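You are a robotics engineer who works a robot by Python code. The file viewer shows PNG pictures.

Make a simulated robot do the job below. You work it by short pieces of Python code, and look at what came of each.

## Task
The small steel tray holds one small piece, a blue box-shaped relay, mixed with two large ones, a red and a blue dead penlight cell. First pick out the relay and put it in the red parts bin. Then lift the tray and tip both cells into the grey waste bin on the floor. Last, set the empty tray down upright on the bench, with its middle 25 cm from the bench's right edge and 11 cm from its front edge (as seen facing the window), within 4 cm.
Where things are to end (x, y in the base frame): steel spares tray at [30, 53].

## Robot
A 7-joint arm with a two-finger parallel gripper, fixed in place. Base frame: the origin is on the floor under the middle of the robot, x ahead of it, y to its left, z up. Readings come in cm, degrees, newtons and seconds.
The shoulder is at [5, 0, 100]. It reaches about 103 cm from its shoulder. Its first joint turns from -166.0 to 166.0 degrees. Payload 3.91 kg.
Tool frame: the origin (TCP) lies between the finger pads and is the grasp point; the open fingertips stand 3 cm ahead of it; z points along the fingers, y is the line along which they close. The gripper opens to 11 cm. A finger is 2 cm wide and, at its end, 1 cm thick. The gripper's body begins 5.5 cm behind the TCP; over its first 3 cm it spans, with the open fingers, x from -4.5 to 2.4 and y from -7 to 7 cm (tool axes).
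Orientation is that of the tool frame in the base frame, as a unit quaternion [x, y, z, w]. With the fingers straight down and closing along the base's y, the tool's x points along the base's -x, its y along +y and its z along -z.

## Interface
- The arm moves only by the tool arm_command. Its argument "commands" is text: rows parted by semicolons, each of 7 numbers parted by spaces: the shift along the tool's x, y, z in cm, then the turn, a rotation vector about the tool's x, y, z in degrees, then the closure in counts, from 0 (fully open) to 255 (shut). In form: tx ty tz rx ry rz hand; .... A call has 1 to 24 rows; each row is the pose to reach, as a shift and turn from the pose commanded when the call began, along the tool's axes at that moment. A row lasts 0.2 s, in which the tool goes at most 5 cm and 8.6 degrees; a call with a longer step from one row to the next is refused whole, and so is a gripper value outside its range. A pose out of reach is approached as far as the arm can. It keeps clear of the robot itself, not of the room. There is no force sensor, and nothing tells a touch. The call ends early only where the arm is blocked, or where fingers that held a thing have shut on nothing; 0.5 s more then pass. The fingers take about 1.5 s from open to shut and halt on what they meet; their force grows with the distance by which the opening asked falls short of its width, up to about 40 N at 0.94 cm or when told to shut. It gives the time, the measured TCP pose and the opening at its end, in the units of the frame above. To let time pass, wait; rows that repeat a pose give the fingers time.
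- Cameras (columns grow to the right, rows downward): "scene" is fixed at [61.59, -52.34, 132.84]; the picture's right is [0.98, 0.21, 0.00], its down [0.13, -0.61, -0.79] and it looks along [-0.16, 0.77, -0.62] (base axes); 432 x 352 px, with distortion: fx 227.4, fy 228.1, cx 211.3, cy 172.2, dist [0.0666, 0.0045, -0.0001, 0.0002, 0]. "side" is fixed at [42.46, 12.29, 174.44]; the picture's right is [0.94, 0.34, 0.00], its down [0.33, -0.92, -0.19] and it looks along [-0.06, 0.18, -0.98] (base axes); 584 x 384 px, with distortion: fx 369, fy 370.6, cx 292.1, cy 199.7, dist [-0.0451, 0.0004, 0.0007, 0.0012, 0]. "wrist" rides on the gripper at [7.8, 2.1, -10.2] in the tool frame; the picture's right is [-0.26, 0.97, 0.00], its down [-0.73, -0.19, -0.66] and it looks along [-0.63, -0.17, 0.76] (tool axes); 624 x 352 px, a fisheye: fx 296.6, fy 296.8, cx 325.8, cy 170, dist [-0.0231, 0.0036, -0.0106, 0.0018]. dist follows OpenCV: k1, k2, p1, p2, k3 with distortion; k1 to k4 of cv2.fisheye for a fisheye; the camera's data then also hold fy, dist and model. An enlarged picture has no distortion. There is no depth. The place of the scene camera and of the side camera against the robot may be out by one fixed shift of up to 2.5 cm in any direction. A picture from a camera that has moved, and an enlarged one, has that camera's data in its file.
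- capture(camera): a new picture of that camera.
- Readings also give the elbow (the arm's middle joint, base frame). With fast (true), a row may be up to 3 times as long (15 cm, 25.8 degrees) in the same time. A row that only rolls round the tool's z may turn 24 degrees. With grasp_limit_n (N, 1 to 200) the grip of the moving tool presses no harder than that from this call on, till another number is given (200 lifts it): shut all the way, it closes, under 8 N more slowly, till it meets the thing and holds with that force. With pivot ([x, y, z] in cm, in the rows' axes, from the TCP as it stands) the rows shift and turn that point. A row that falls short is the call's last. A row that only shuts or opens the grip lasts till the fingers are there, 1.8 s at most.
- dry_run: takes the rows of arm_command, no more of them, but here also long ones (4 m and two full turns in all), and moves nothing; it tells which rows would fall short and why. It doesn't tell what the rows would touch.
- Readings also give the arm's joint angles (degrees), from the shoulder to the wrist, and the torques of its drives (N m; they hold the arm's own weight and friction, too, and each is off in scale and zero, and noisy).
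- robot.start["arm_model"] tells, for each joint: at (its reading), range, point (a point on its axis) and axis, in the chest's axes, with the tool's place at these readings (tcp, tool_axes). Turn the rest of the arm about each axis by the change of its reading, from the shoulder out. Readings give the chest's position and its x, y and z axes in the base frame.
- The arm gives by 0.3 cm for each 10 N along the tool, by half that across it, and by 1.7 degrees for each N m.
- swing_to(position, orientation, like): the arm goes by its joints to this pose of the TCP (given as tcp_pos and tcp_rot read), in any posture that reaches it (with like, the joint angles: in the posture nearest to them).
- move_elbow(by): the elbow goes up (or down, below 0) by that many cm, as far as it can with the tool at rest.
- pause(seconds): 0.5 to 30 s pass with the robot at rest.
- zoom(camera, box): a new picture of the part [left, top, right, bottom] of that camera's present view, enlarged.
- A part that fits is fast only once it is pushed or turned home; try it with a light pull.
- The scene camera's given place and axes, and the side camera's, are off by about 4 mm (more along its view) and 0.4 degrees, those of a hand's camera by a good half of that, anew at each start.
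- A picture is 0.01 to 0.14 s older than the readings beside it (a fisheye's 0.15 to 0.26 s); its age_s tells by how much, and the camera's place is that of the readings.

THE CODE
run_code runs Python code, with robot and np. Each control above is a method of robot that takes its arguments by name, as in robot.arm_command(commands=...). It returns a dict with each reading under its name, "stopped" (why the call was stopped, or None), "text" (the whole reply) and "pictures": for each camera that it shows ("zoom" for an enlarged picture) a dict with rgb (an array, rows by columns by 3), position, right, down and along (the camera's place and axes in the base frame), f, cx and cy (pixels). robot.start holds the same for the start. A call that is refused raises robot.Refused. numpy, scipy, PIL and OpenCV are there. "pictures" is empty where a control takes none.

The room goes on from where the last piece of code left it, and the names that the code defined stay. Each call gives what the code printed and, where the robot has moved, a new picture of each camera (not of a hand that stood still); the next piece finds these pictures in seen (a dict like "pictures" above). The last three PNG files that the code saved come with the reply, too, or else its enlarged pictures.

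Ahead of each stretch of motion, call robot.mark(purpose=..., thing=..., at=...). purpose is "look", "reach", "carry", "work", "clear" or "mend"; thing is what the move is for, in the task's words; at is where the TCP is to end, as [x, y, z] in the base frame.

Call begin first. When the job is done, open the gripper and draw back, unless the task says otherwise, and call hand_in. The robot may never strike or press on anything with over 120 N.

Request:
begin()

```text
The code runs in /workdir/runs/start0.
t: 0.0
tcp_pos: [13.55, 41.35, 118.9]
tcp_rot: [0.0, 1.0, 0.0, 0.0]
width: 11.01
joint angles: [-78.1, -2.5, 0.2, 101.9, 0.0, 80.5, 78.3]
joint torques: [0.11, -11.5, 0.81, -13.25, 0.06, -0.1, 0.0]
elbow: [5.35, 2.24, 142.3]
chest position: [-0.07, -0.09, 100.09]
chest axes: [[1.0, -0.0002, 0.0], [0.0002, 1.0, -0.0001], [0.0, 0.0001, 1.0]]
at 0 s; pictures: scene, wrist, side
```

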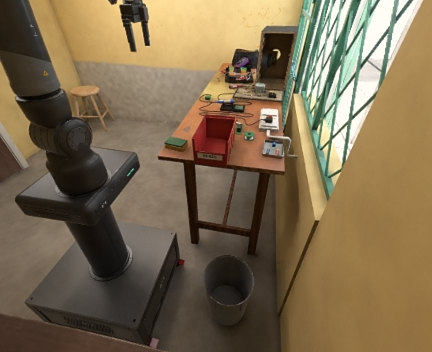

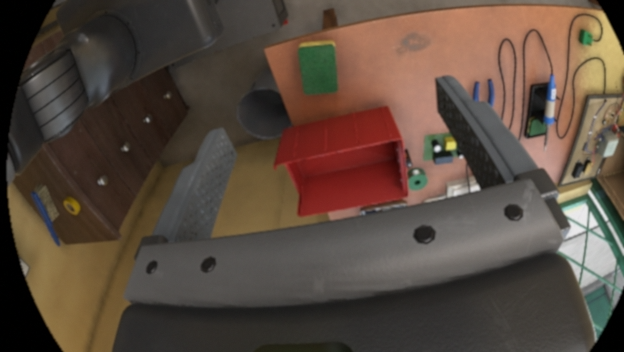

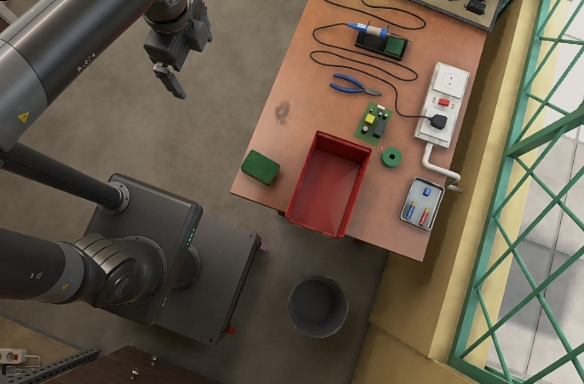

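```python
print(robot.start.keys())
print(robot.start["arm_model"])
for k,v in robot.start['pictures'].items():
    print(k,{a:b for a,b in v.items() if a!='rgb'})
z1=robot.zoom(camera="side",box=[380,150,470,240])
z2=robot.zoom(camera="scene",box=[240,115,310,175])
z3=robot.zoom(camera="side",box=[210,90,480,360])
for z in (z1,z2,z3):
    print(z['text']); print({a:(b if a!='rgb' else b.shape) for a,b in z['pictures']['zoom'].items()})
```

```text
dict_keys(['stopped', 'text', 't', 'tcp_pos', 'tcp_rot', 'width', 'joint angles', 'joint torques', 'elbow', 'chest position', 'chest axes', 'pictures', 'arm_model'])
{'at': [-78.05, -2.46, 0.23, 101.92, 0.01, 80.54, 78.3], 'range': [[-164.0, 164.0], [-84.0, 118.0], [-147.0, 147.0], [2.0, 147.0], [-164.0, 164.0], [-115.0, 115.0], [-172.0, 172.0]], 'point': [[5.0, 0.0, -17.98], [5.0, -0.01, 0.02], [4.89, -0.54, 12.61], [5.43, 2.1, 42.15], [8.12, 15.11, 43.96], [13.57, 41.38, 39.49], [13.57, 41.38, 32.49]], 'axis': [[0.0, 0.0001, -1.0], [-0.9783, 0.207, 0.0], [-0.0089, -0.042, 0.9991], [-0.9792, 0.203, -0.0002], [0.2003, 0.9659, -0.1643], [-0.9792, 0.203, -0.0001], [0.0001, 0.0001, -1.0]], 'slides': [False, False, False, False, False, False, False], 'tcp': [13.57, 41.38, 18.99], 'tool_axes': [[-1.0, 0.0002, -0.0001], [0.0002, 1.0, 0.0001], [0.0001, 0.0001, -1.0]]}
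scene {'position': array([ 61.59, -52.34, 132.84]), 'right': array([0.978 , 0.2084, 0.    ]), 'down': array([ 0.129 , -0.6053, -0.7854]), 'along': array([-0.1637,  0.7682, -0.6189]), 'f': 227.4, 'cx': 211.3, 'cy': 172.2, 'fy': 228.1, 'dist': array([ 0.0666,  0.0045, -0.0001,  0.0002,  0.    ]), 'model': 'radial', 'age_s': 0.044}
wrist {'position': array([  5.86,  43.53, 129.2 ]), 'right': array([0.2576, 0.9662, 0.0015]), 'down': array([ 0.7301, -0.1957,  0.6547]), 'along': array([ 0.633 , -0.1676, -0.7558]), 'f': 296.6, 'cx': 325.8, 'cy': 170.0, 'fy': 296.8, 'dist': array([-0.0231,  0.0036, -0.0106,  0.0018]), 'model': 'fisheye', 'age_s': 0.223}
side {'position': array([ 42.46,  12.29, 174.44]), 'right': array([0.9401, 0.341 , 0.    ]), 'down': array([ 0.3348, -0.9231, -0.189 ]), 'along': array([-0.0645,  0.1777, -0.982 ]), 'f': 369.0, 'cx': 292.1, 'cy': 199.7, 'fy': 370.6, 'dist': array([-0.0451,  0.0004,  0.0007,  0.0012,  0.    ]), 'model': 'radial', 'age_s': 0.104}
4.25 times; it has an f, cx and cy of its own
{'position': array([ 42.46,  12.29, 174.44]), 'right': array([0.9401, 0.341 , 0.    ]), 'down': array([ 0.3348, -0.9231, -0.189 ]), 'along': array([-0.0645,  0.1777, -0.982 ]), 'f': 1568.7, 'cx': -277.2, 'cy': 213.0, 'age_s': 0.104, 'rgb': (385, 584, 3)}
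5.88 times; it has an f, cx and cy of its own
{'position': array([ 61.59, -52.34, 132.84]), 'right': array([0.978 , 0.2084, 0.    ]), 'down': array([ 0.129 , -0.6053, -0.7854]), 'along': array([-0.1637,  0.7682, -0.6189]), 'f': 1336.6, 'cx': -154.6, 'cy': 333.1, 'age_s': 0.044, 'rgb': (349, 432, 3)}
1.41 times; it has an f, cx and cy of its own
{'position': array([ 42.46,  12.29, 174.44]), 'right': array([0.9401, 0.341 , 0.    ]), 'down': array([ 0.3348, -0.9231, -0.189 ]), 'along': array([-0.0645,  0.1777, -0.982 ]), 'f': 519.4, 'cx': 215.7, 'cy': 156.2, 'age_s': 0.104, 'rgb': (385, 584, 3)}
at 0 s; pictures: 002_zoom.png, 003_zoom.png, 004_zoom.png
```

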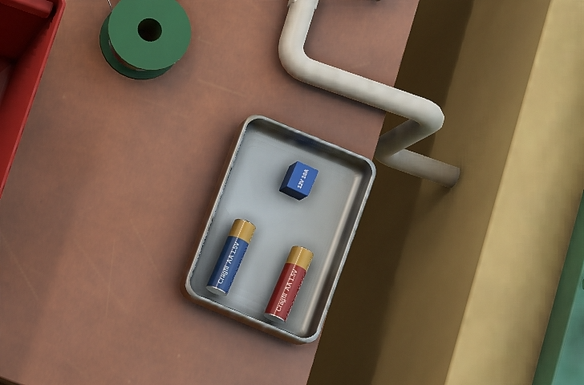

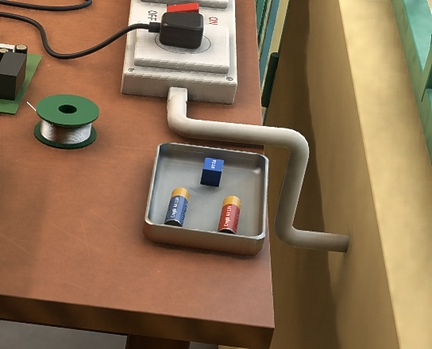

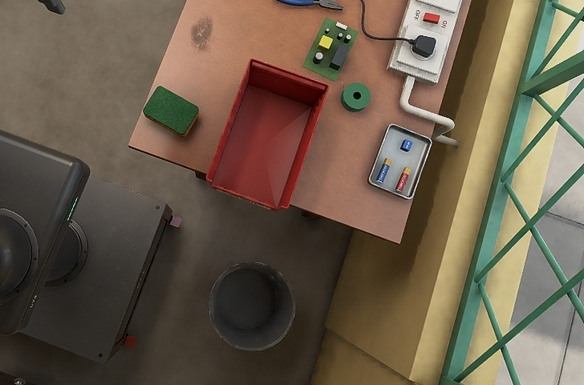

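```python
import cv2
from PIL import Image, ImageDraw
from scipy.spatial.transform import Rotation as Rot
def ray(c,u,v):
    f=c['f']; fy=c.get('fy',f)
    K=np.array([[f,0,c['cx']],[0,fy,c['cy']],[0,0,1.]])
    p=np.array([[[u,v]]],float)
    if 'dist' in c and c.get('model')=='fisheye':
        x,y=cv2.fisheye.undistortPoints(p,K,np.array(c['dist'],float))[0,0]
    elif 'dist' in c:
        x,y=cv2.undistortPoints(p,K,np.array(c['dist'],float))[0,0]
    else:
        x,y=(u-c['cx'])/f,(v-c['cy'])/fy
    d=x*np.array(c['right'])+y*np.array(c['down'])+np.array(c['along'])
    return np.array(c['position'],float), d/np.linalg.norm(d)
def proj(c,P):
    P=np.atleast_2d(np.array(P,float))-c['position']
    X=np.stack([P@c['right'],P@c['down'],P@c['along']],1)
    f=c['f']; fy=c.get('fy',f)
    K=np.array([[f,0,c['cx']],[0,fy,c['cy']],[0,0,1.]])
    if 'dist' in c and c.get('model')=='fisheye':
        return cv2.fisheye.projectPoints(X[None],np.zeros(3),np.zeros(3),K,np.array(c['dist'],float))[0][0]
    return cv2.projectPoints(X,np.zeros(3),np.zeros(3),K,np.array(c.get('dist',np.zeros(5)),float))[0][:,0]
def onz(c,u,v,z):
    o,d=ray(c,u,v); return o+d*(z-o[2])/d[2]
def tri(*obs):
    A=np.zeros((3,3));b=np.zeros(3);rs=[]
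    for c,u,v in obs:
        o,d=ray(c,u,v);M=np.eye(3)-np.outer(d,d);A+=M;b+=M@o;rs.append((o,M))
    P=np.linalg.solve(A,b)
    return P.round(2),[round(float(np.linalg.norm(M@(P-o))),2) for o,M in rs]
def save(c,name,s=2):
    im=Image.fromarray(np.array(c['rgb']).astype(np.uint8)); im=im.resize((im.width*s,im.height*s),Image.LANCZOS); im.save(name)
Z1,Z2,Z3=[z['pictures']['zoom'] for z in (z1,z2,z3)]
S0=robot.start['pictures']
np.set_printoptions(suppress=True,precision=2)
print('relay top',tri((Z1,303,178),(Z2,213.5,165)))
print('spool',tri((Z1,149,29),(Z2,66,109)))
print('corner back right',tri((Z3,400,243),(Z2,273,328)))
print('corner front right',tri((Z3,128.5,146),(S0['scene'],158.5,156.5)),tri((Z3,128.5,146),(S0['scene'],158.5,156.5),(S0['wrist'],265,48)))
za=robot.zoom(camera="side",box=[392,168,456,232])['pictures']['zoom']
zb=robot.zoom(camera="scene",box=[150,90,300,200])['pictures']['zoom']
zc=robot.zoom(camera="scene",box=[180,240,280,335])['pictures']['zoom']
save(za,'a.png');save(zb,'b.png');save(zc,'c.png')
```

```text
relay top (array([70.67, 44.86, 76.57]), [0.59, 0.59])
spool (array([58.36, 50.8 , 77.11]), [0.52, 0.52])
corner back right (array([75.08, 26.58, 74.58]), [0.57, 0.57])
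corner front right (array([19.55, 26.7 , 74.13]), [0.59, 0.59]) (array([19.25, 27.35, 73.35]), [0.86, 0.55, 0.44])
at 0 s; pictures: a.png, b.png, c.png
```

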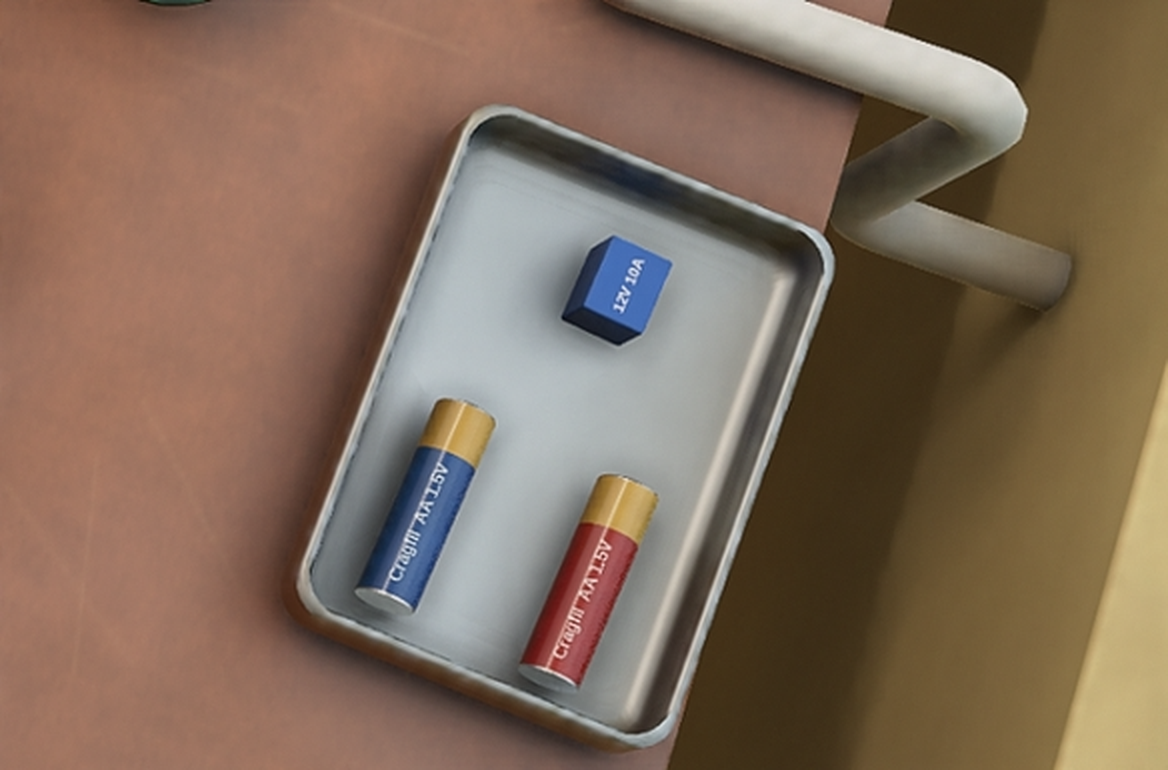

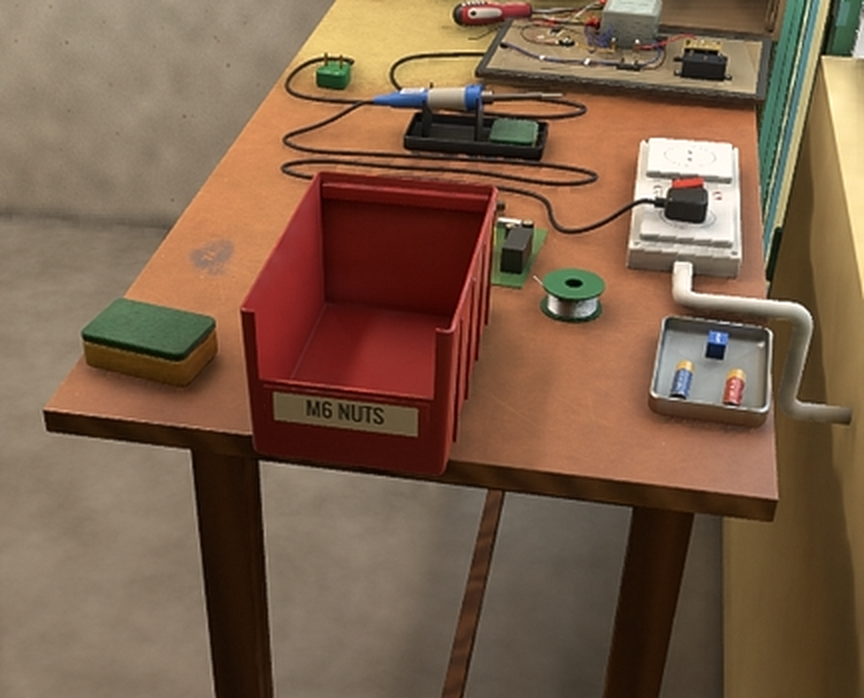

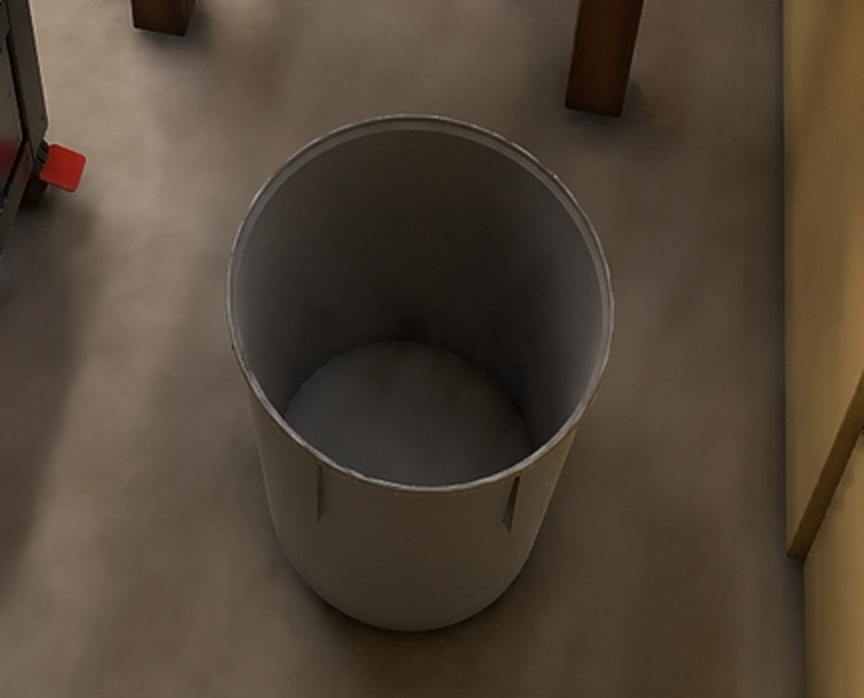

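```python
ga=robot.zoom(camera="side",box=[125,0,235,110])['pictures']['zoom']
gb=robot.zoom(camera="scene",box=[100,0,172,60])['pictures']['zoom']
save(ga,'a.png');save(gb,'b.png');save(S0['wrist'],'c.png',3)
```

```text
at 0 s; pictures: a.png, b.png, c.png
```

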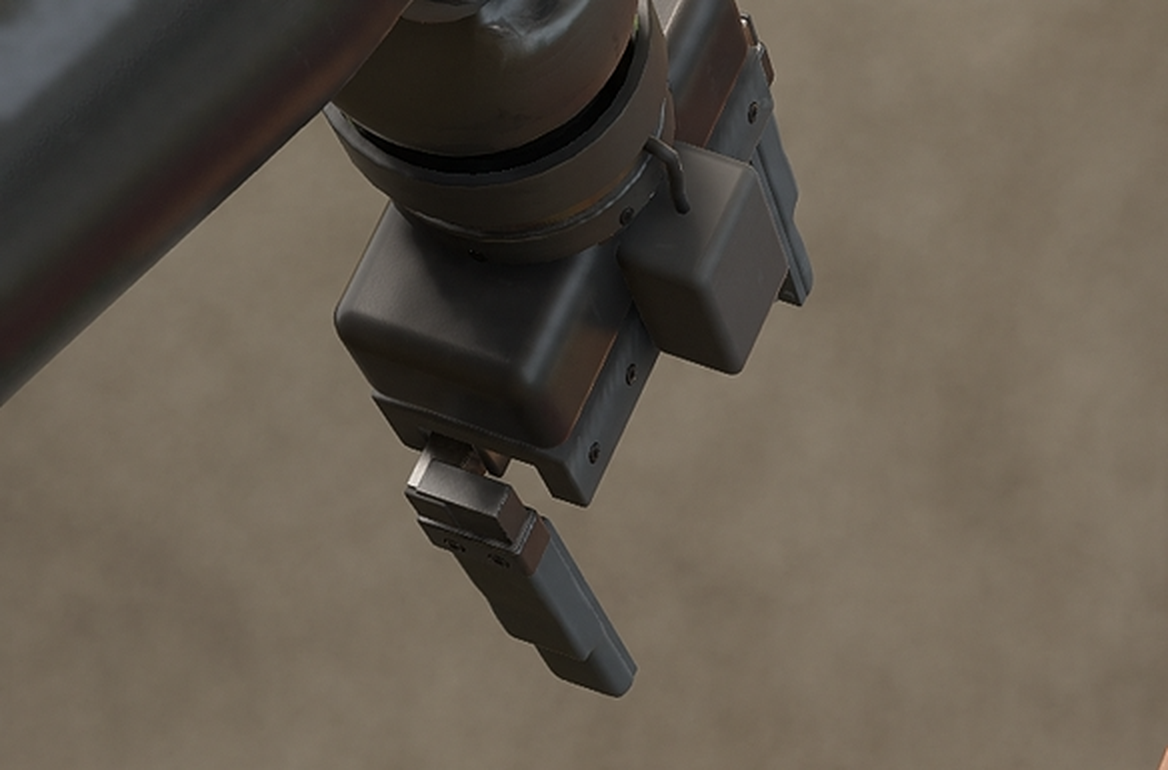

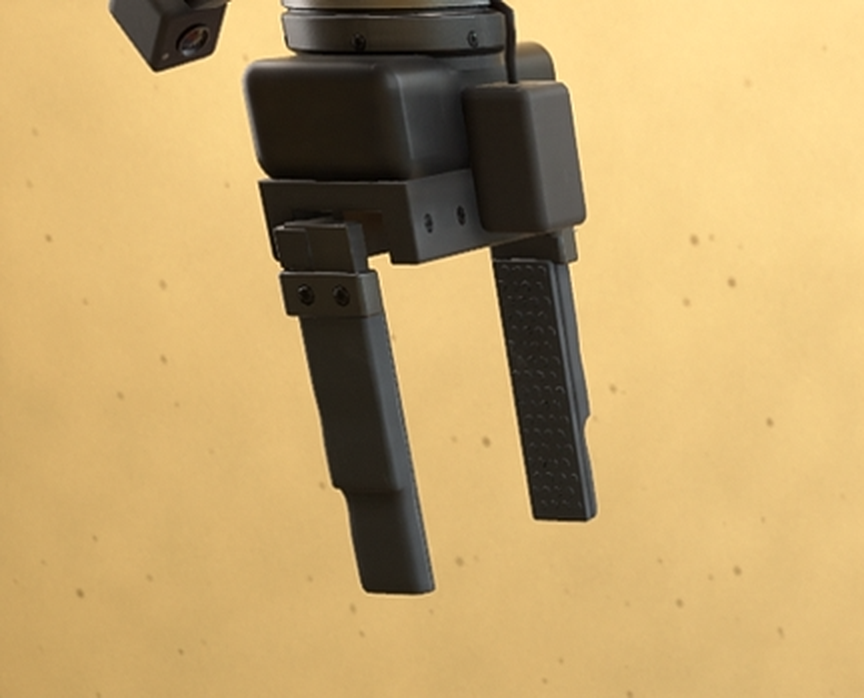

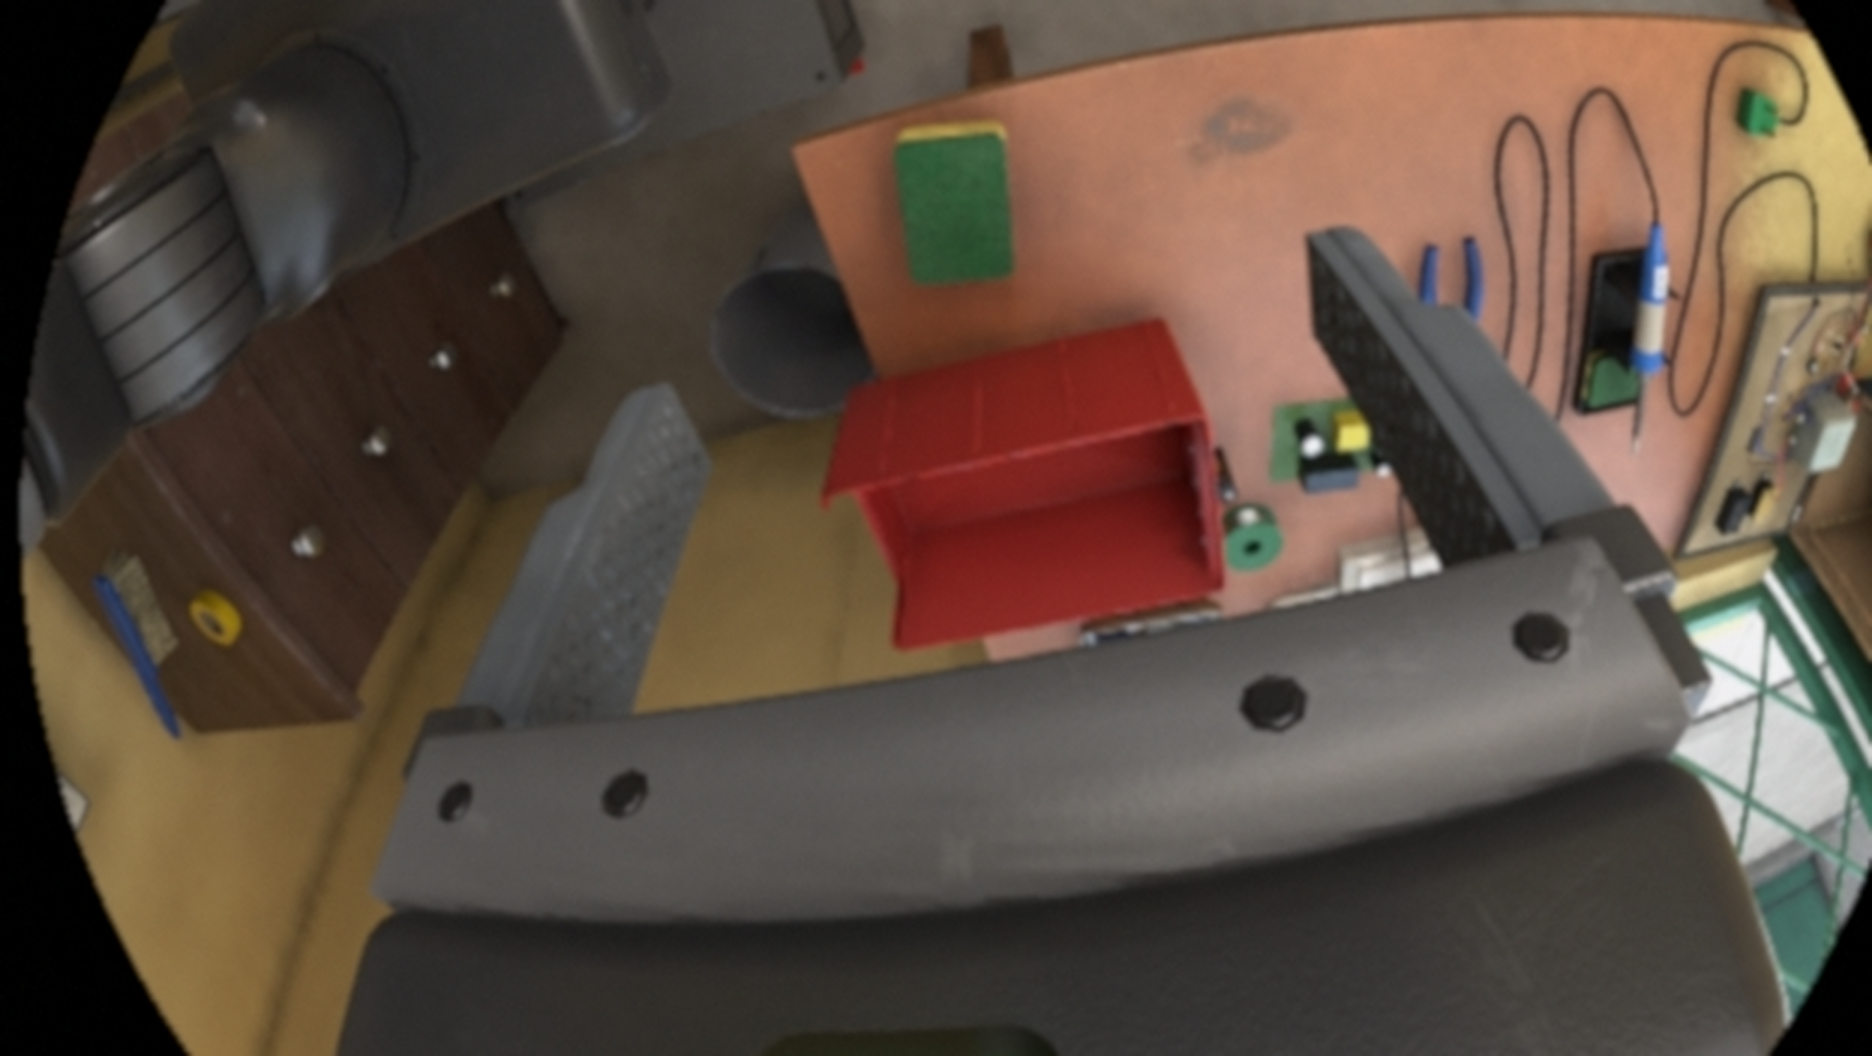

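```python
tips={'nRi':[14.55,35.85,115.9],'nRo':[14.55,34.85,115.9],'nLo':[12.55,34.85,115.9],'nLi':[12.55,35.85,115.9],'fRi':[14.55,46.85,115.9],'fLi':[12.55,46.85,115.9],'fRo':[14.55,47.85,115.9]}
for k,p in tips.items(): print(k,proj(ga,p)[0]*2+.5,proj(gb,p)[0]*2+.5,proj(S0['wrist'],p)[0]*3+1)
sa=robot.zoom(camera="side",box=[220,110,400,250])['pictures']['zoom']
sb=robot.zoom(camera="scene",box=[250,120,304,164])['pictures']['zoom']
sc=robot.zoom(camera="side",box=[275,265,360,350])['pictures']['zoom']
save(sa,'a.png');save(sb,'b.png',3);save(sc,'c.png')
```

```text
nRi [643.   590.42] [429.99 531.55] [712.59 467.03]
nRo [627.62 624.44] [415.02 537.89] [669.84 477.75]
nLo [555.47 599.74] [354.48 535.17] [624.43 398.41]
nLi [571.02 565.86] [369.93 528.88] [668.42 385.11]
fRi [806.66 228.39] [578.54 468.66] [1282.6  342. ]
fLi [736.51 205.28] [523.33 466.45] [1273.46  242.09]
fRo [821.06 196.55] [590.74 463.5 ] [1334.16  332.33]
at 0 s; pictures: a.png, b.png, c.png
```

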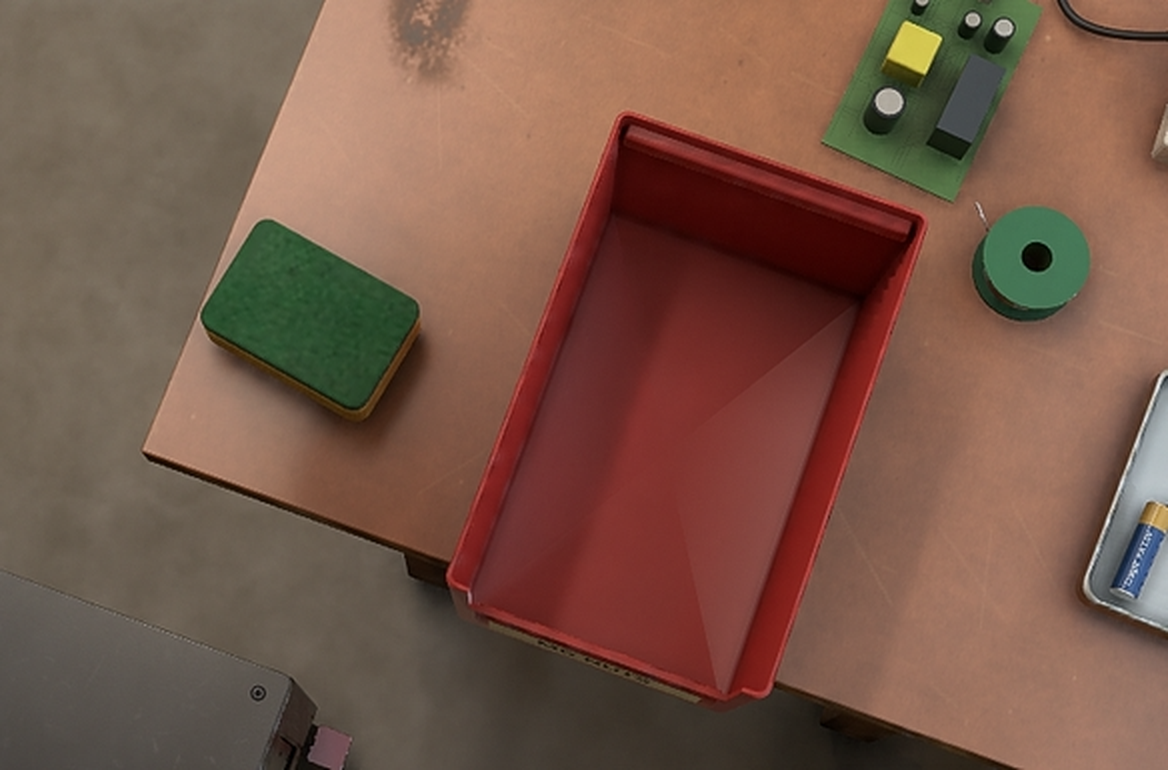

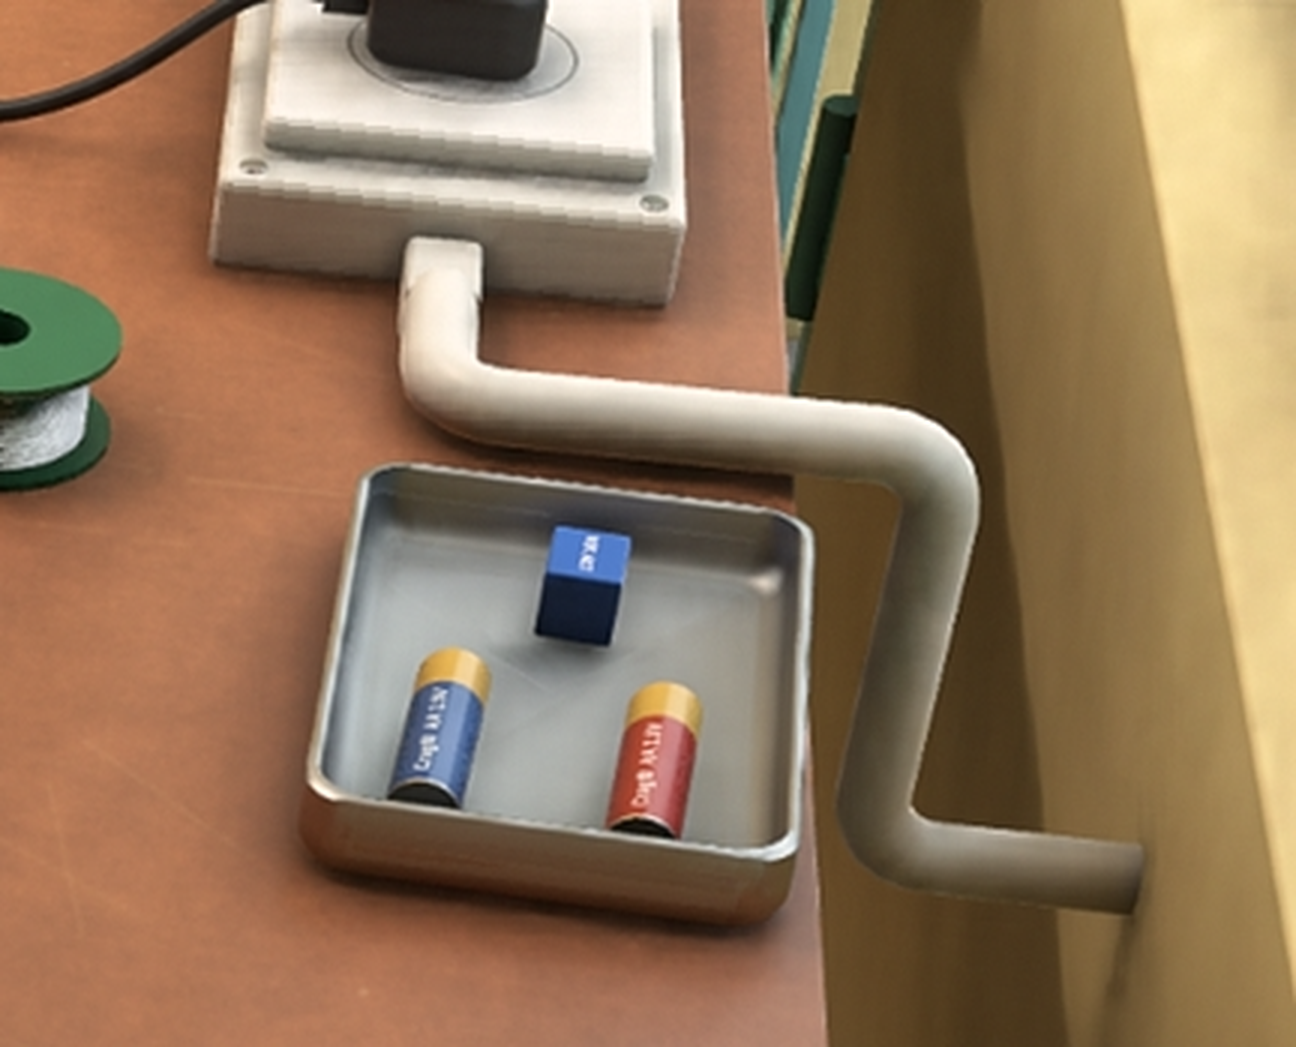

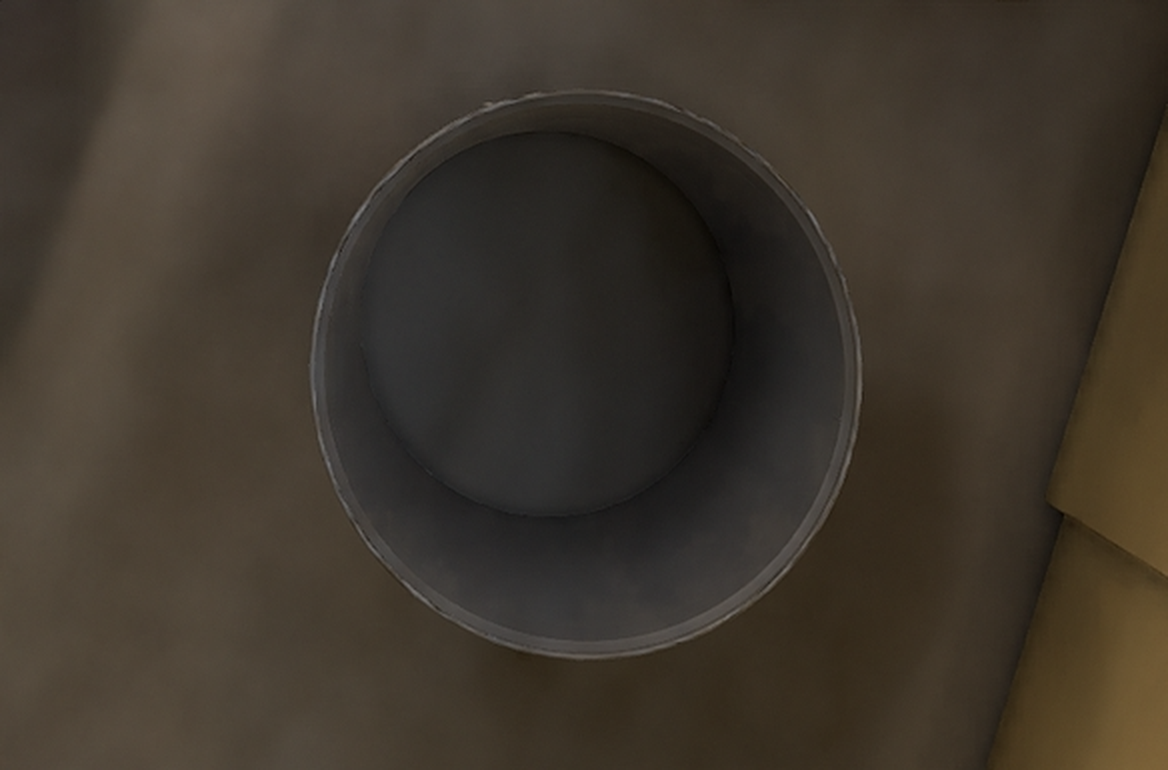

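```python
from scipy.optimize import least_squares
W0=S0['wrist']
def O(cam,c,U,V,s): return (cam,c,(U+.5)/s-.5,(V+.5)/s-.5)
sd=lambda c,U,V,s=2:O('side',c,U,V,s)
sn=lambda c,U,V,s=2:O('scene',c,U,V,s)
wr=lambda c,U,V,s=3:O('wrist',c,U,V,s)
W0['R']=Rot.from_quat(robot.start['tcp_rot']).as_matrix()
known=[(tips['nRi'],[sd(ga,638,670),sn(gb,436,590),wr(W0,712,463)]),
 (tips['nRo'],[sd(ga,624,701),sn(gb,423,596)]),
 (tips['nLo'],[sd(ga,553,677),sn(gb,362,593)]),
 (tips['nLi'],[wr(W0,668,382)]),
 (tips['fRi'],[sd(ga,803,307),sn(gb,586,521),wr(W0,1313,335)][:2]),
 (tips['fLi'],[sn(gb,533,519)]),
]
pts={'r1':[sd(za,614,236),sn(sb,555,526,3)],'r2':[sd(za,672,261),sn(sb,630,535,3)],'r3':[sd(za,640,333),sn(sb,623,582,3)],'r4':[sd(za,581,307),sn(sb,546,573,3)],
'r4b':[sd(za,562,318),sn(sb,535,634,3)],'r3b':[sd(za,620,346),sn(sb,610,645,3)],
'bFR':[sd(sa,143,451),sn(zb,43,409),wr(W0,792,149)],'bBR':[sd(Z3,400,243,1),sn(zb,778,499)],
'binFL':[sd(sa,621,112),sn(zb,318,172),wr(W0,1210,415)],'binFR':[sd(sa,928,217),sn(zb,498,186),wr(W0,1224,587)],
'binNL':[sd(sa,447,584),sn(zb,241,308),wr(W0,823,503)],'binNR':[sd(sa,770,698),sn(zb,452,331),wr(W0,896,648)],
'spool':[sd(sa,1037,257),sn(zb,573,283),wr(W0,1253,547)],'yel':[sd(sa,915,47),wr(W0,1351,433)],'cap':[sd(sa,888,101),wr(W0,1312,444)],
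't1':[sd(za,478,113),sn(sb,372,470,3)],'t2':[sd(za,825,243),sn(sb,803,522,3)],'t3':[sd(za,657,738),sn(sb,785,852,3)],'t4':[sd(za,308,600),sn(sb,320,790,3)],
}
def corr(cam,c,x):
    c=dict(c)
    if cam=='side': dp=x[0:3]+x[3:6]; R=Rot.from_rotvec(np.radians(x[6:9])).as_matrix()
    elif cam=='scene': dp=x[0:3]+x[9:12]; R=Rot.from_rotvec(np.radians(x[12:15])).as_matrix()
    else: dp=c['R']@x[15:18]; R=Rot.from_rotvec(np.radians(c['R']@x[18:21])).as_matrix()
    c['position']=c['position']+dp
    for k in('right','down','along'): c[k]=R@c[k]
    return c
def fit():
    names=list(pts)
    x0=np.concatenate([np.zeros(21)]+[tri(*[o[1:] for o in pts[n]])[0] for n in names])
    sig=np.array([1.5]*3+[.35]*3+[.3]*3+[.35]*3+[.3]*3+[.2]*3+[.2]*3)
    def rs(P,o,x):
        cam,c,u,v=o; oo,d=ray(corr(cam,c,x),u,v); e=np.array(P)-oo; L=np.linalg.norm(e)
        s=np.hypot(0.04,L*0.7/min(c['f'],1200))
        return np.cross(d,e)/s
    def res(x):
        r=[x[:21]/sig]
        for P,os in known:
            for o in os:r.append(rs(P,o,x)*.6)
        for i,n in enumerate(names):
            for o in pts[n]:r.append(rs(x[21+3*i:24+3*i],o,x))
        return np.concatenate(r)
    s=least_squares(res,x0,loss='soft_l1',f_scale=2)
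    cov=np.sqrt(np.diag(np.linalg.inv(s.jac.T@s.jac)))
    print(s.cost,s.x[:21].reshape(-1,3))
    out={}
    for i,n in enumerate(names):
        out[n]=s.x[21+3*i:24+3*i]
        print(n,out[n],cov[21+3*i:24+3*i],[round(float(np.linalg.norm(rs(out[n],o,s.x))),1) for o in pts[n]])
    return s.x[:21],out
X,P=fit()
```

```text
15.585531895227511 [[-0.27  1.45  1.3 ]
 [-0.04 -0.14  0.22]
 [ 0.16 -0.23  0.02]
 [ 0.02  0.22 -0.15]
 [-0.09  0.35  0.21]
 [-0.11 -0.06  0.11]
 [ 0.12 -0.04  0.1 ]]
r1 [69.63 47.48 77.76] [0.34 0.25 0.34] [0.3, 0.4]
r2 [71.05 47.36 77.78] [0.35 0.25 0.34] [0.0, 0.0]
r3 [70.87 45.51 77.77] [0.35 0.24 0.34] [0.5, 0.5]
r4 [69.43 45.64 77.73] [0.34 0.24 0.34] [0.2, 0.2]
r4b [69.46 45.71 76.3 ] [0.34 0.24 0.35] [0.1, 0.1]
r3b [70.9  45.52 76.34] [0.35 0.25 0.35] [0.0, 0.0]
bFR [18.95 28.11 75.97] [0.14 0.15 0.29] [0.7, 0.4, 0.8]
bBR [74.73 28.19 75.85] [0.38 0.27 0.38] [0.1, 0.1]
binFL [36.49 48.65 88.26] [0.16 0.17 0.24] [1.0, 0.5, 2.1]
binFR [51.22 48.59 88.31] [0.24 0.18 0.26] [0.2, 0.8, 0.7]
binNL [36.6  25.35 88.62] [0.17 0.14 0.22] [0.8, 0.5, 1.9]
binNR [51.27 25.43 88.42] [0.23 0.16 0.24] [1.1, 0.7, 1.7]
spool [58.   52.46 78.32] [0.28 0.23 0.33] [0.4, 0.6, 0.6]
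yel [48.89 61.29 77.73] [0.26 0.28 0.42] [0.4, 0.8]
cap [48.44 57.69 78.52] [0.25 0.25 0.4 ] [0.1, 0.2]
t1 [65.98 49.26 77.58] [0.32 0.25 0.34] [0.2, 0.2]
t2 [74.41 49.1  77.45] [0.37 0.26 0.36] [1.0, 1.0]
t3 [73.78 36.79 77.61] [0.36 0.23 0.34] [0.1, 0.1]
t4 [65.47 37.07 77.67] [0.31 0.21 0.32] [0.8, 0.8]
at 0 s; pictures: none, as the robot has not moved
```

```python
def OZ(o,z): return onz(corr(o[0],o[1],X),o[2],o[3],z)
def TR(*os): return tri(*[(corr(o[0],o[1],X),o[2],o[3]) for o in os])
def circ(p):
    p=np.array(p)[:,:2];A=np.c_[2*p,np.ones(len(p))];s=np.linalg.lstsq(A,(p**2).sum(1),rcond=None)[0];return s[:2],np.sqrt(s[2]+s[:2]@s[:2])
for z in (26,28,29,30,32):
    print(z,circ([OZ(sd(sc,*p),z) for p in [(310,375),(586,89),(862,375),(586,660)]]),circ([OZ(sn(zc,*p),z) for p in [(227,300),(415,114),(614,305),(425,490)]]))
print('bottom',circ([OZ(sd(sc,*p),0.5) for p in [(362,325),(548,131),(735,325),(550,517)]]))
for z in (77.6,78,78.4):
    print(z)
    print(' near y side',OZ(sd(za,400,652),z),OZ(sd(za,560,718),z),'scene',OZ(sn(sb,420,811,3),z),OZ(sn(sb,680,845,3),z))
    print(' far y side',OZ(sd(za,560,127),z),OZ(sd(za,760,210),z),'scene',OZ(sn(sb,470,474,3),z),OZ(sn(sb,700,502,3),z))
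    print(' -x side',OZ(sd(za,443,185),z),OZ(sd(za,328,510),z),'+x',OZ(sd(za,808,335),z),OZ(sd(za,700,650),z))
print('wall foot',OZ(sd(sc,1160,120),0),OZ(sd(sc,1047,497),0),OZ(sd(sc,990,765),0),OZ(sn(zc,787,555),0))
print('sill',TR(sd(S0['side'],369,320,1),sn(S0['scene'],279,315,1)))
wa=robot.zoom(camera="side",box=[360,100,584,384])['pictures']['zoom']
wb=robot.zoom(camera="scene",box=[230,60,400,250])['pictures']['zoom']
wc=robot.zoom(camera="side",box=[0,170,330,384])['pictures']['zoom']
save(wa,'a.png');save(wb,'b.png');save(wc,'c.png')
```

```text
26 (array([56.87,  4.73]), np.float64(12.035134256196033)) (array([56.85,  5.2 ]), np.float64(12.043079054643073))
28 (array([56.67,  4.85]), np.float64(11.874628227865948)) (array([56.94,  4.17]), np.float64(11.820035827792653))
29 (array([56.58,  4.91]), np.float64(11.794375213700858)) (array([56.98,  3.65]), np.float64(11.708514214367456))
30 (array([56.48,  4.96]), np.float64(11.71412219953587)) (array([57.02,  3.13]), np.float64(11.596992600942365))
32 (array([56.28,  5.08]), np.float64(11.553616171206093)) (array([57.1,  2.1]), np.float64(11.373949374091815))
bottom (array([56.78,  4.81]), np.float64(9.555337185122493))
77.6
 near y side [67.82 36.68 77.6 ] [71.61 36.48 77.6 ] scene [67.25 36.82 77.6 ] [71.93 36.65 77.6 ]
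 far y side [67.83 49.58 77.6 ] [72.67 49.27 77.6 ] scene [67.94 49.47 77.6 ] [72.46 49.27 77.6 ]
 -x side [65.69 47.35 77.6 ] [65.38 39.22 77.6 ] +x [74.49 46.82 77.6 ] [74.14 39.03 77.6 ]
78
 near y side [67.72 36.59 78.  ] [71.49 36.38 78.  ] scene [67.21 36.2  78.  ] [71.85 36.03 78.  ]
 far y side [67.72 49.43 78.  ] [72.55 49.12 78.  ] scene [67.89 48.76 78.  ] [72.38 48.56 78.  ]
 -x side [65.59 47.21 78.  ] [65.28 39.12 78.  ] +x [74.36 46.69 78.  ] [74.01 38.92 78.  ]
78.4
 near y side [67.61 36.49 78.4 ] [71.37 36.29 78.4 ] scene [67.16 35.58 78.4 ] [71.78 35.41 78.4 ]
 far y side [67.62 49.29 78.4 ] [72.43 48.98 78.4 ] scene [67.84 48.05 78.4 ] [72.3  47.85 78.4 ]
 -x side [65.5  47.07 78.4 ] [65.19 39.01 78.4 ] +x [74.23 46.55 78.4 ] [73.88 38.82 78.4 ]
wall foot [83.35 25.21  0.  ] [83.53  5.3   0.  ] [84.76 -7.95  0.  ] [83.63  5.11  0.  ]
sill (array([84.  ,  5.35,  0.05]), [0.35, 0.35])
at 0 s; pictures: a.png, b.png, c.png
```

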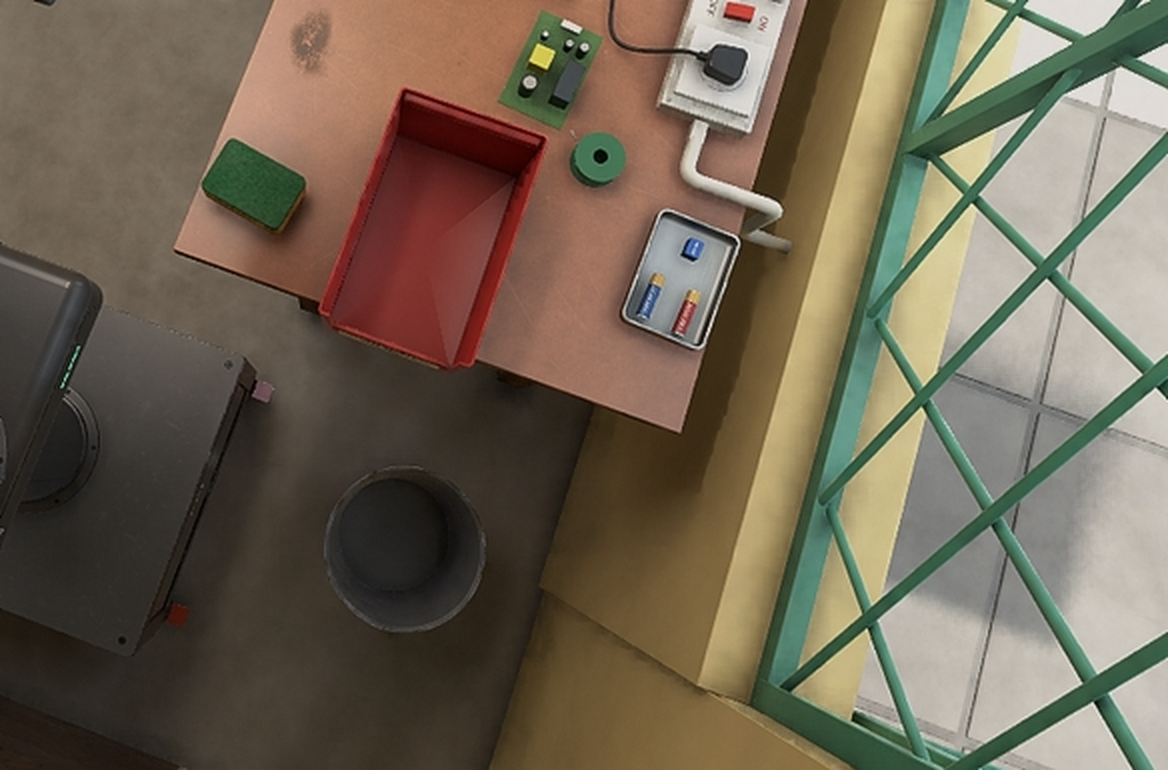

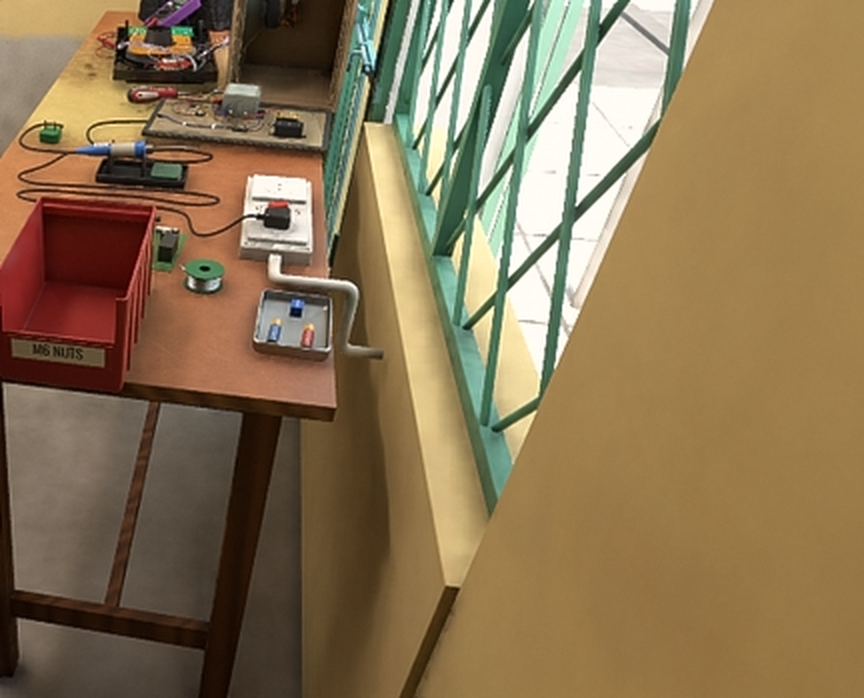

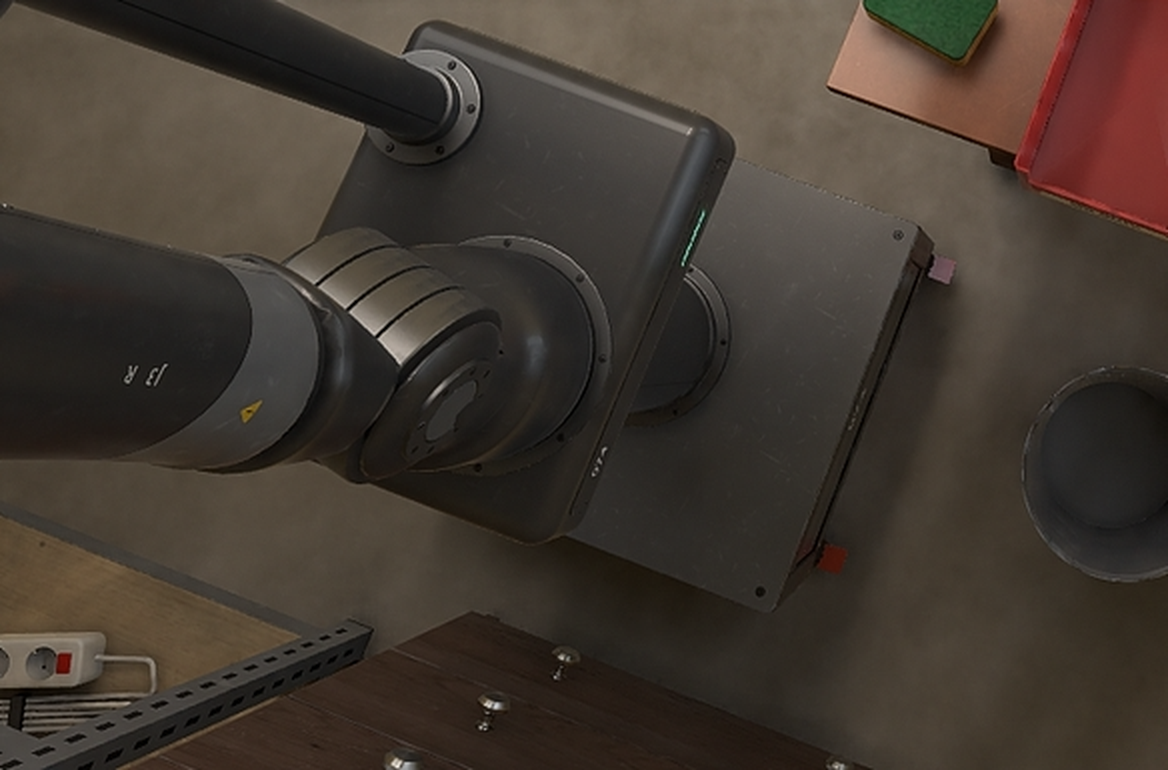

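```python
T0=np.array(robot.start['tcp_pos'])
print('rail corner',TR(sd(ga,587,506),sn(gb,416,264))[0]-T0)
print('rail top left',TR(sd(ga,372,396),sn(gb,258,181))[0]-T0)
print('block',TR(sd(ga,738,375),sn(gb,549,232))[0]-T0)
print('sill',TR(sd(wa,699,684),sn(wb,444,586)))
def OY(o,y):
    oo,d=ray(corr(o[0],o[1],X),o[2],o[3]);return oo+d*(y-oo[1])/d[1]
for p in [(155,71),(108,8),(213,55),(195,38)]: print('cam',OY(sn(gb,*p),42)-T0,OY(sn(gb,*p),43.5)-T0,OY(sn(gb,*p),45)-T0)
print('bin floor',[OZ(sd(sa,*p),76.3) for p in [(610,213),(860,303),(730,690),(485,603)]])
print('bin rim inner',[OZ(sd(sa,*p),88.4) for p in [(625,122),(918,222),(765,685),(457,578)]])
print('sponge',[OZ(sd(sa,*p),79) for p in [(265,215),(424,305),(365,413),(198,322)]])
print('pliers',[OZ(sd(S0['side'],*p,1),76.5) for p in [(334,75),(330,85),(382,94)]])
print('plug',TR(sd(wa,727,62),sn(wb,278,210)),'socket',TR(sd(wa,657,103),sn(wb,241,250)))
AM=robot.start['arm_model']; CH=np.array(robot.start['chest position'])
def fk(q,all=False):
    R=np.eye(3);t=np.zeros(3);ps=[]
    for i in range(7):
        a=np.array(AM['axis'][i]);p=np.array(AM['point'][i]);ps.append(R@p+t+CH)
        Ri=Rot.from_rotvec(a/np.linalg.norm(a)*np.radians(q[i]-AM['at'][i])).as_matrix()
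        t=R@(p-Ri@p)+t;R=R@Ri
    out=(R@np.array(AM['tcp'])+t+CH,R@np.array(AM['tool_axes']).T)
    return out+(ps,) if all else out
lo,hi=np.array(AM['range']).T
def ik(p,R,q0):
    def r(q):
        a,b=fk(q);return np.r_[a-p,np.degrees(Rot.from_matrix(b@R.T).as_rotvec())*.5,(q-q0)*.01]
    s=least_squares(r,np.clip(q0,lo+.1,hi-.1),bounds=(lo,hi));return s.x,np.linalg.norm(s.fun[:6])
Rd=Rot.from_quat([0,1,0,0]).as_matrix()
rx=lambda a:Rot.from_euler('x',a,degrees=True).as_matrix()
ry=lambda a:Rot.from_euler('y',a,degrees=True).as_matrix()
rz=lambda a:Rot.from_euler('z',a,degrees=True).as_matrix()
q=np.array(robot.start['joint angles'])
Rg=rz(90)@Rd
seq=[('relay',[70.2,46.5,79.5],Rg),('red',[43,37,80],ry(10)@Rd),('tray',[69.9,44.5,79.2],rx(-35)@Rg),('edge',[66,20,86],rx(-35)@Rg),('over',[57,10,60],rx(-35)@Rg),('low',[57,11,42],rx(-35)@Rg)]
seq+=[('tip%d'%a,[57,11-a/15,41],rx(-35+a)@Rg) for a in (30,60,90,110,130)]
for n,p,R in seq:
    q,e=ik(np.array(p),R,q);ps=fk(q,True)[2];print(n,q.round(0),round(e,2),'elbow',ps[3].round(0),'wrist',ps[5].round(0))
q,e=ik(np.array([30,54.5,79.2]),rx(-35)@Rg,np.array([-65,40,0,90,0,60,-25.]));print(q,e)
```

```text
rail corner [ 2.18 -5.39  5.44]
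rail top left [-2.28 -5.42  7.39]
block [ 4.43 -1.38  5.88]
sill (array([83.61,  5.31, 74.54]), [0.03, 0.03])
cam [-8.44  0.65  9.58] [-9.35  2.15  9.49] [-10.26   3.65   9.4 ]
cam [-9.53  0.65 11.11] [-10.46   2.15  11.05] [-11.39   3.65  10.98]
cam [-6.41  0.65  9.98] [-7.29  2.15  9.9 ] [-8.17  3.65  9.82]
cam [-6.89  0.65 10.39] [-7.77  2.15 10.32] [-8.66  3.65 10.24]
bin floor [array([36.99, 47.96, 76.3 ]), array([50.57, 47.8 , 76.3 ]), array([50.65, 26.8 , 76.3 ]), array([37.85, 26.74, 76.3 ])]
bin rim inner [array([36.82, 48.12, 88.4 ]), array([50.84, 48.16, 88.4 ]), array([50.97, 25.92, 88.4 ]), array([36.85, 25.76, 88.4 ])]
sponge [array([20.95, 41.01, 79.  ]), array([30.04, 39.35, 79.  ]), array([29.22, 33.2 , 79.  ]), array([19.83, 34.7 , 79.  ])]
pliers [array([34.88, 71.28, 76.5 ]), array([34.8 , 67.82, 76.5 ]), array([50.03, 70.41, 76.5 ])]
plug (array([66.84, 65.41, 81.68]), [0.03, 0.03]) socket (array([62.3 , 60.74, 77.28]), [0.17, 0.17])
relay [-32.  72.  12.  38. -12.  71. -50.] 0.08 elbow [ 39.  22. 109.] wrist [ 70.  46. 100.]
red [-49.  39. -10. 106.  18.  45.  27.] 0.03 elbow [ 25.  22. 130.] wrist [ 47.  37. 100.]
tray [-43.  87. -22.  12.  -5. 100. -53.] 3.08 elbow [37. 28. 99.] wrist [67. 54. 96.]
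edge [-44.  53. -27.  77. -11.  68. -61.] 0.03 elbow [ 32.  23. 122.] wrist [ 66.  32. 103.]
over [-43.  71. -26.  95.  -9.  35. -52.] 0.01 elbow [ 36.  26. 111.] wrist [57. 22. 77.]
low [-41.  94. -24.  74.  -6.  35. -47.] 0.01 elbow [38. 26. 94.] wrist [57. 23. 59.]
tip30 [-14.  85.  -2.  85. -13.  12. -64.] 0.02 elbow [ 46.  10. 100.] wrist [57. 11. 61.]
tip60 [ 25.  93.  28.  85. -21.  14. -92.] 0.02 elbow [ 44. -16.  95.] wrist [57. -2. 60.]
tip90 [  47.  112.   47.   71.  -16.   40. -122.] 0.02 elbow [ 33. -26.  82.] wrist [ 57. -12.  53.]
tip110 [  43.  118.   44.   55.    8.   63. -141.] 0.04 elbow [ 33. -23.  78.] wrist [ 57. -16.  46.]
tip130 [  21.  118.    3.   40.   70.   98. -158.] 1.98 elbow [ 38. -12.  77.] wrist [ 56. -18.  41.]
[-72.45  58.43  -5.49  71.93  -7.69  82.65 -18.56] 0.015127627811344746
at 0 s; pictures: none, as the robot has not moved
```

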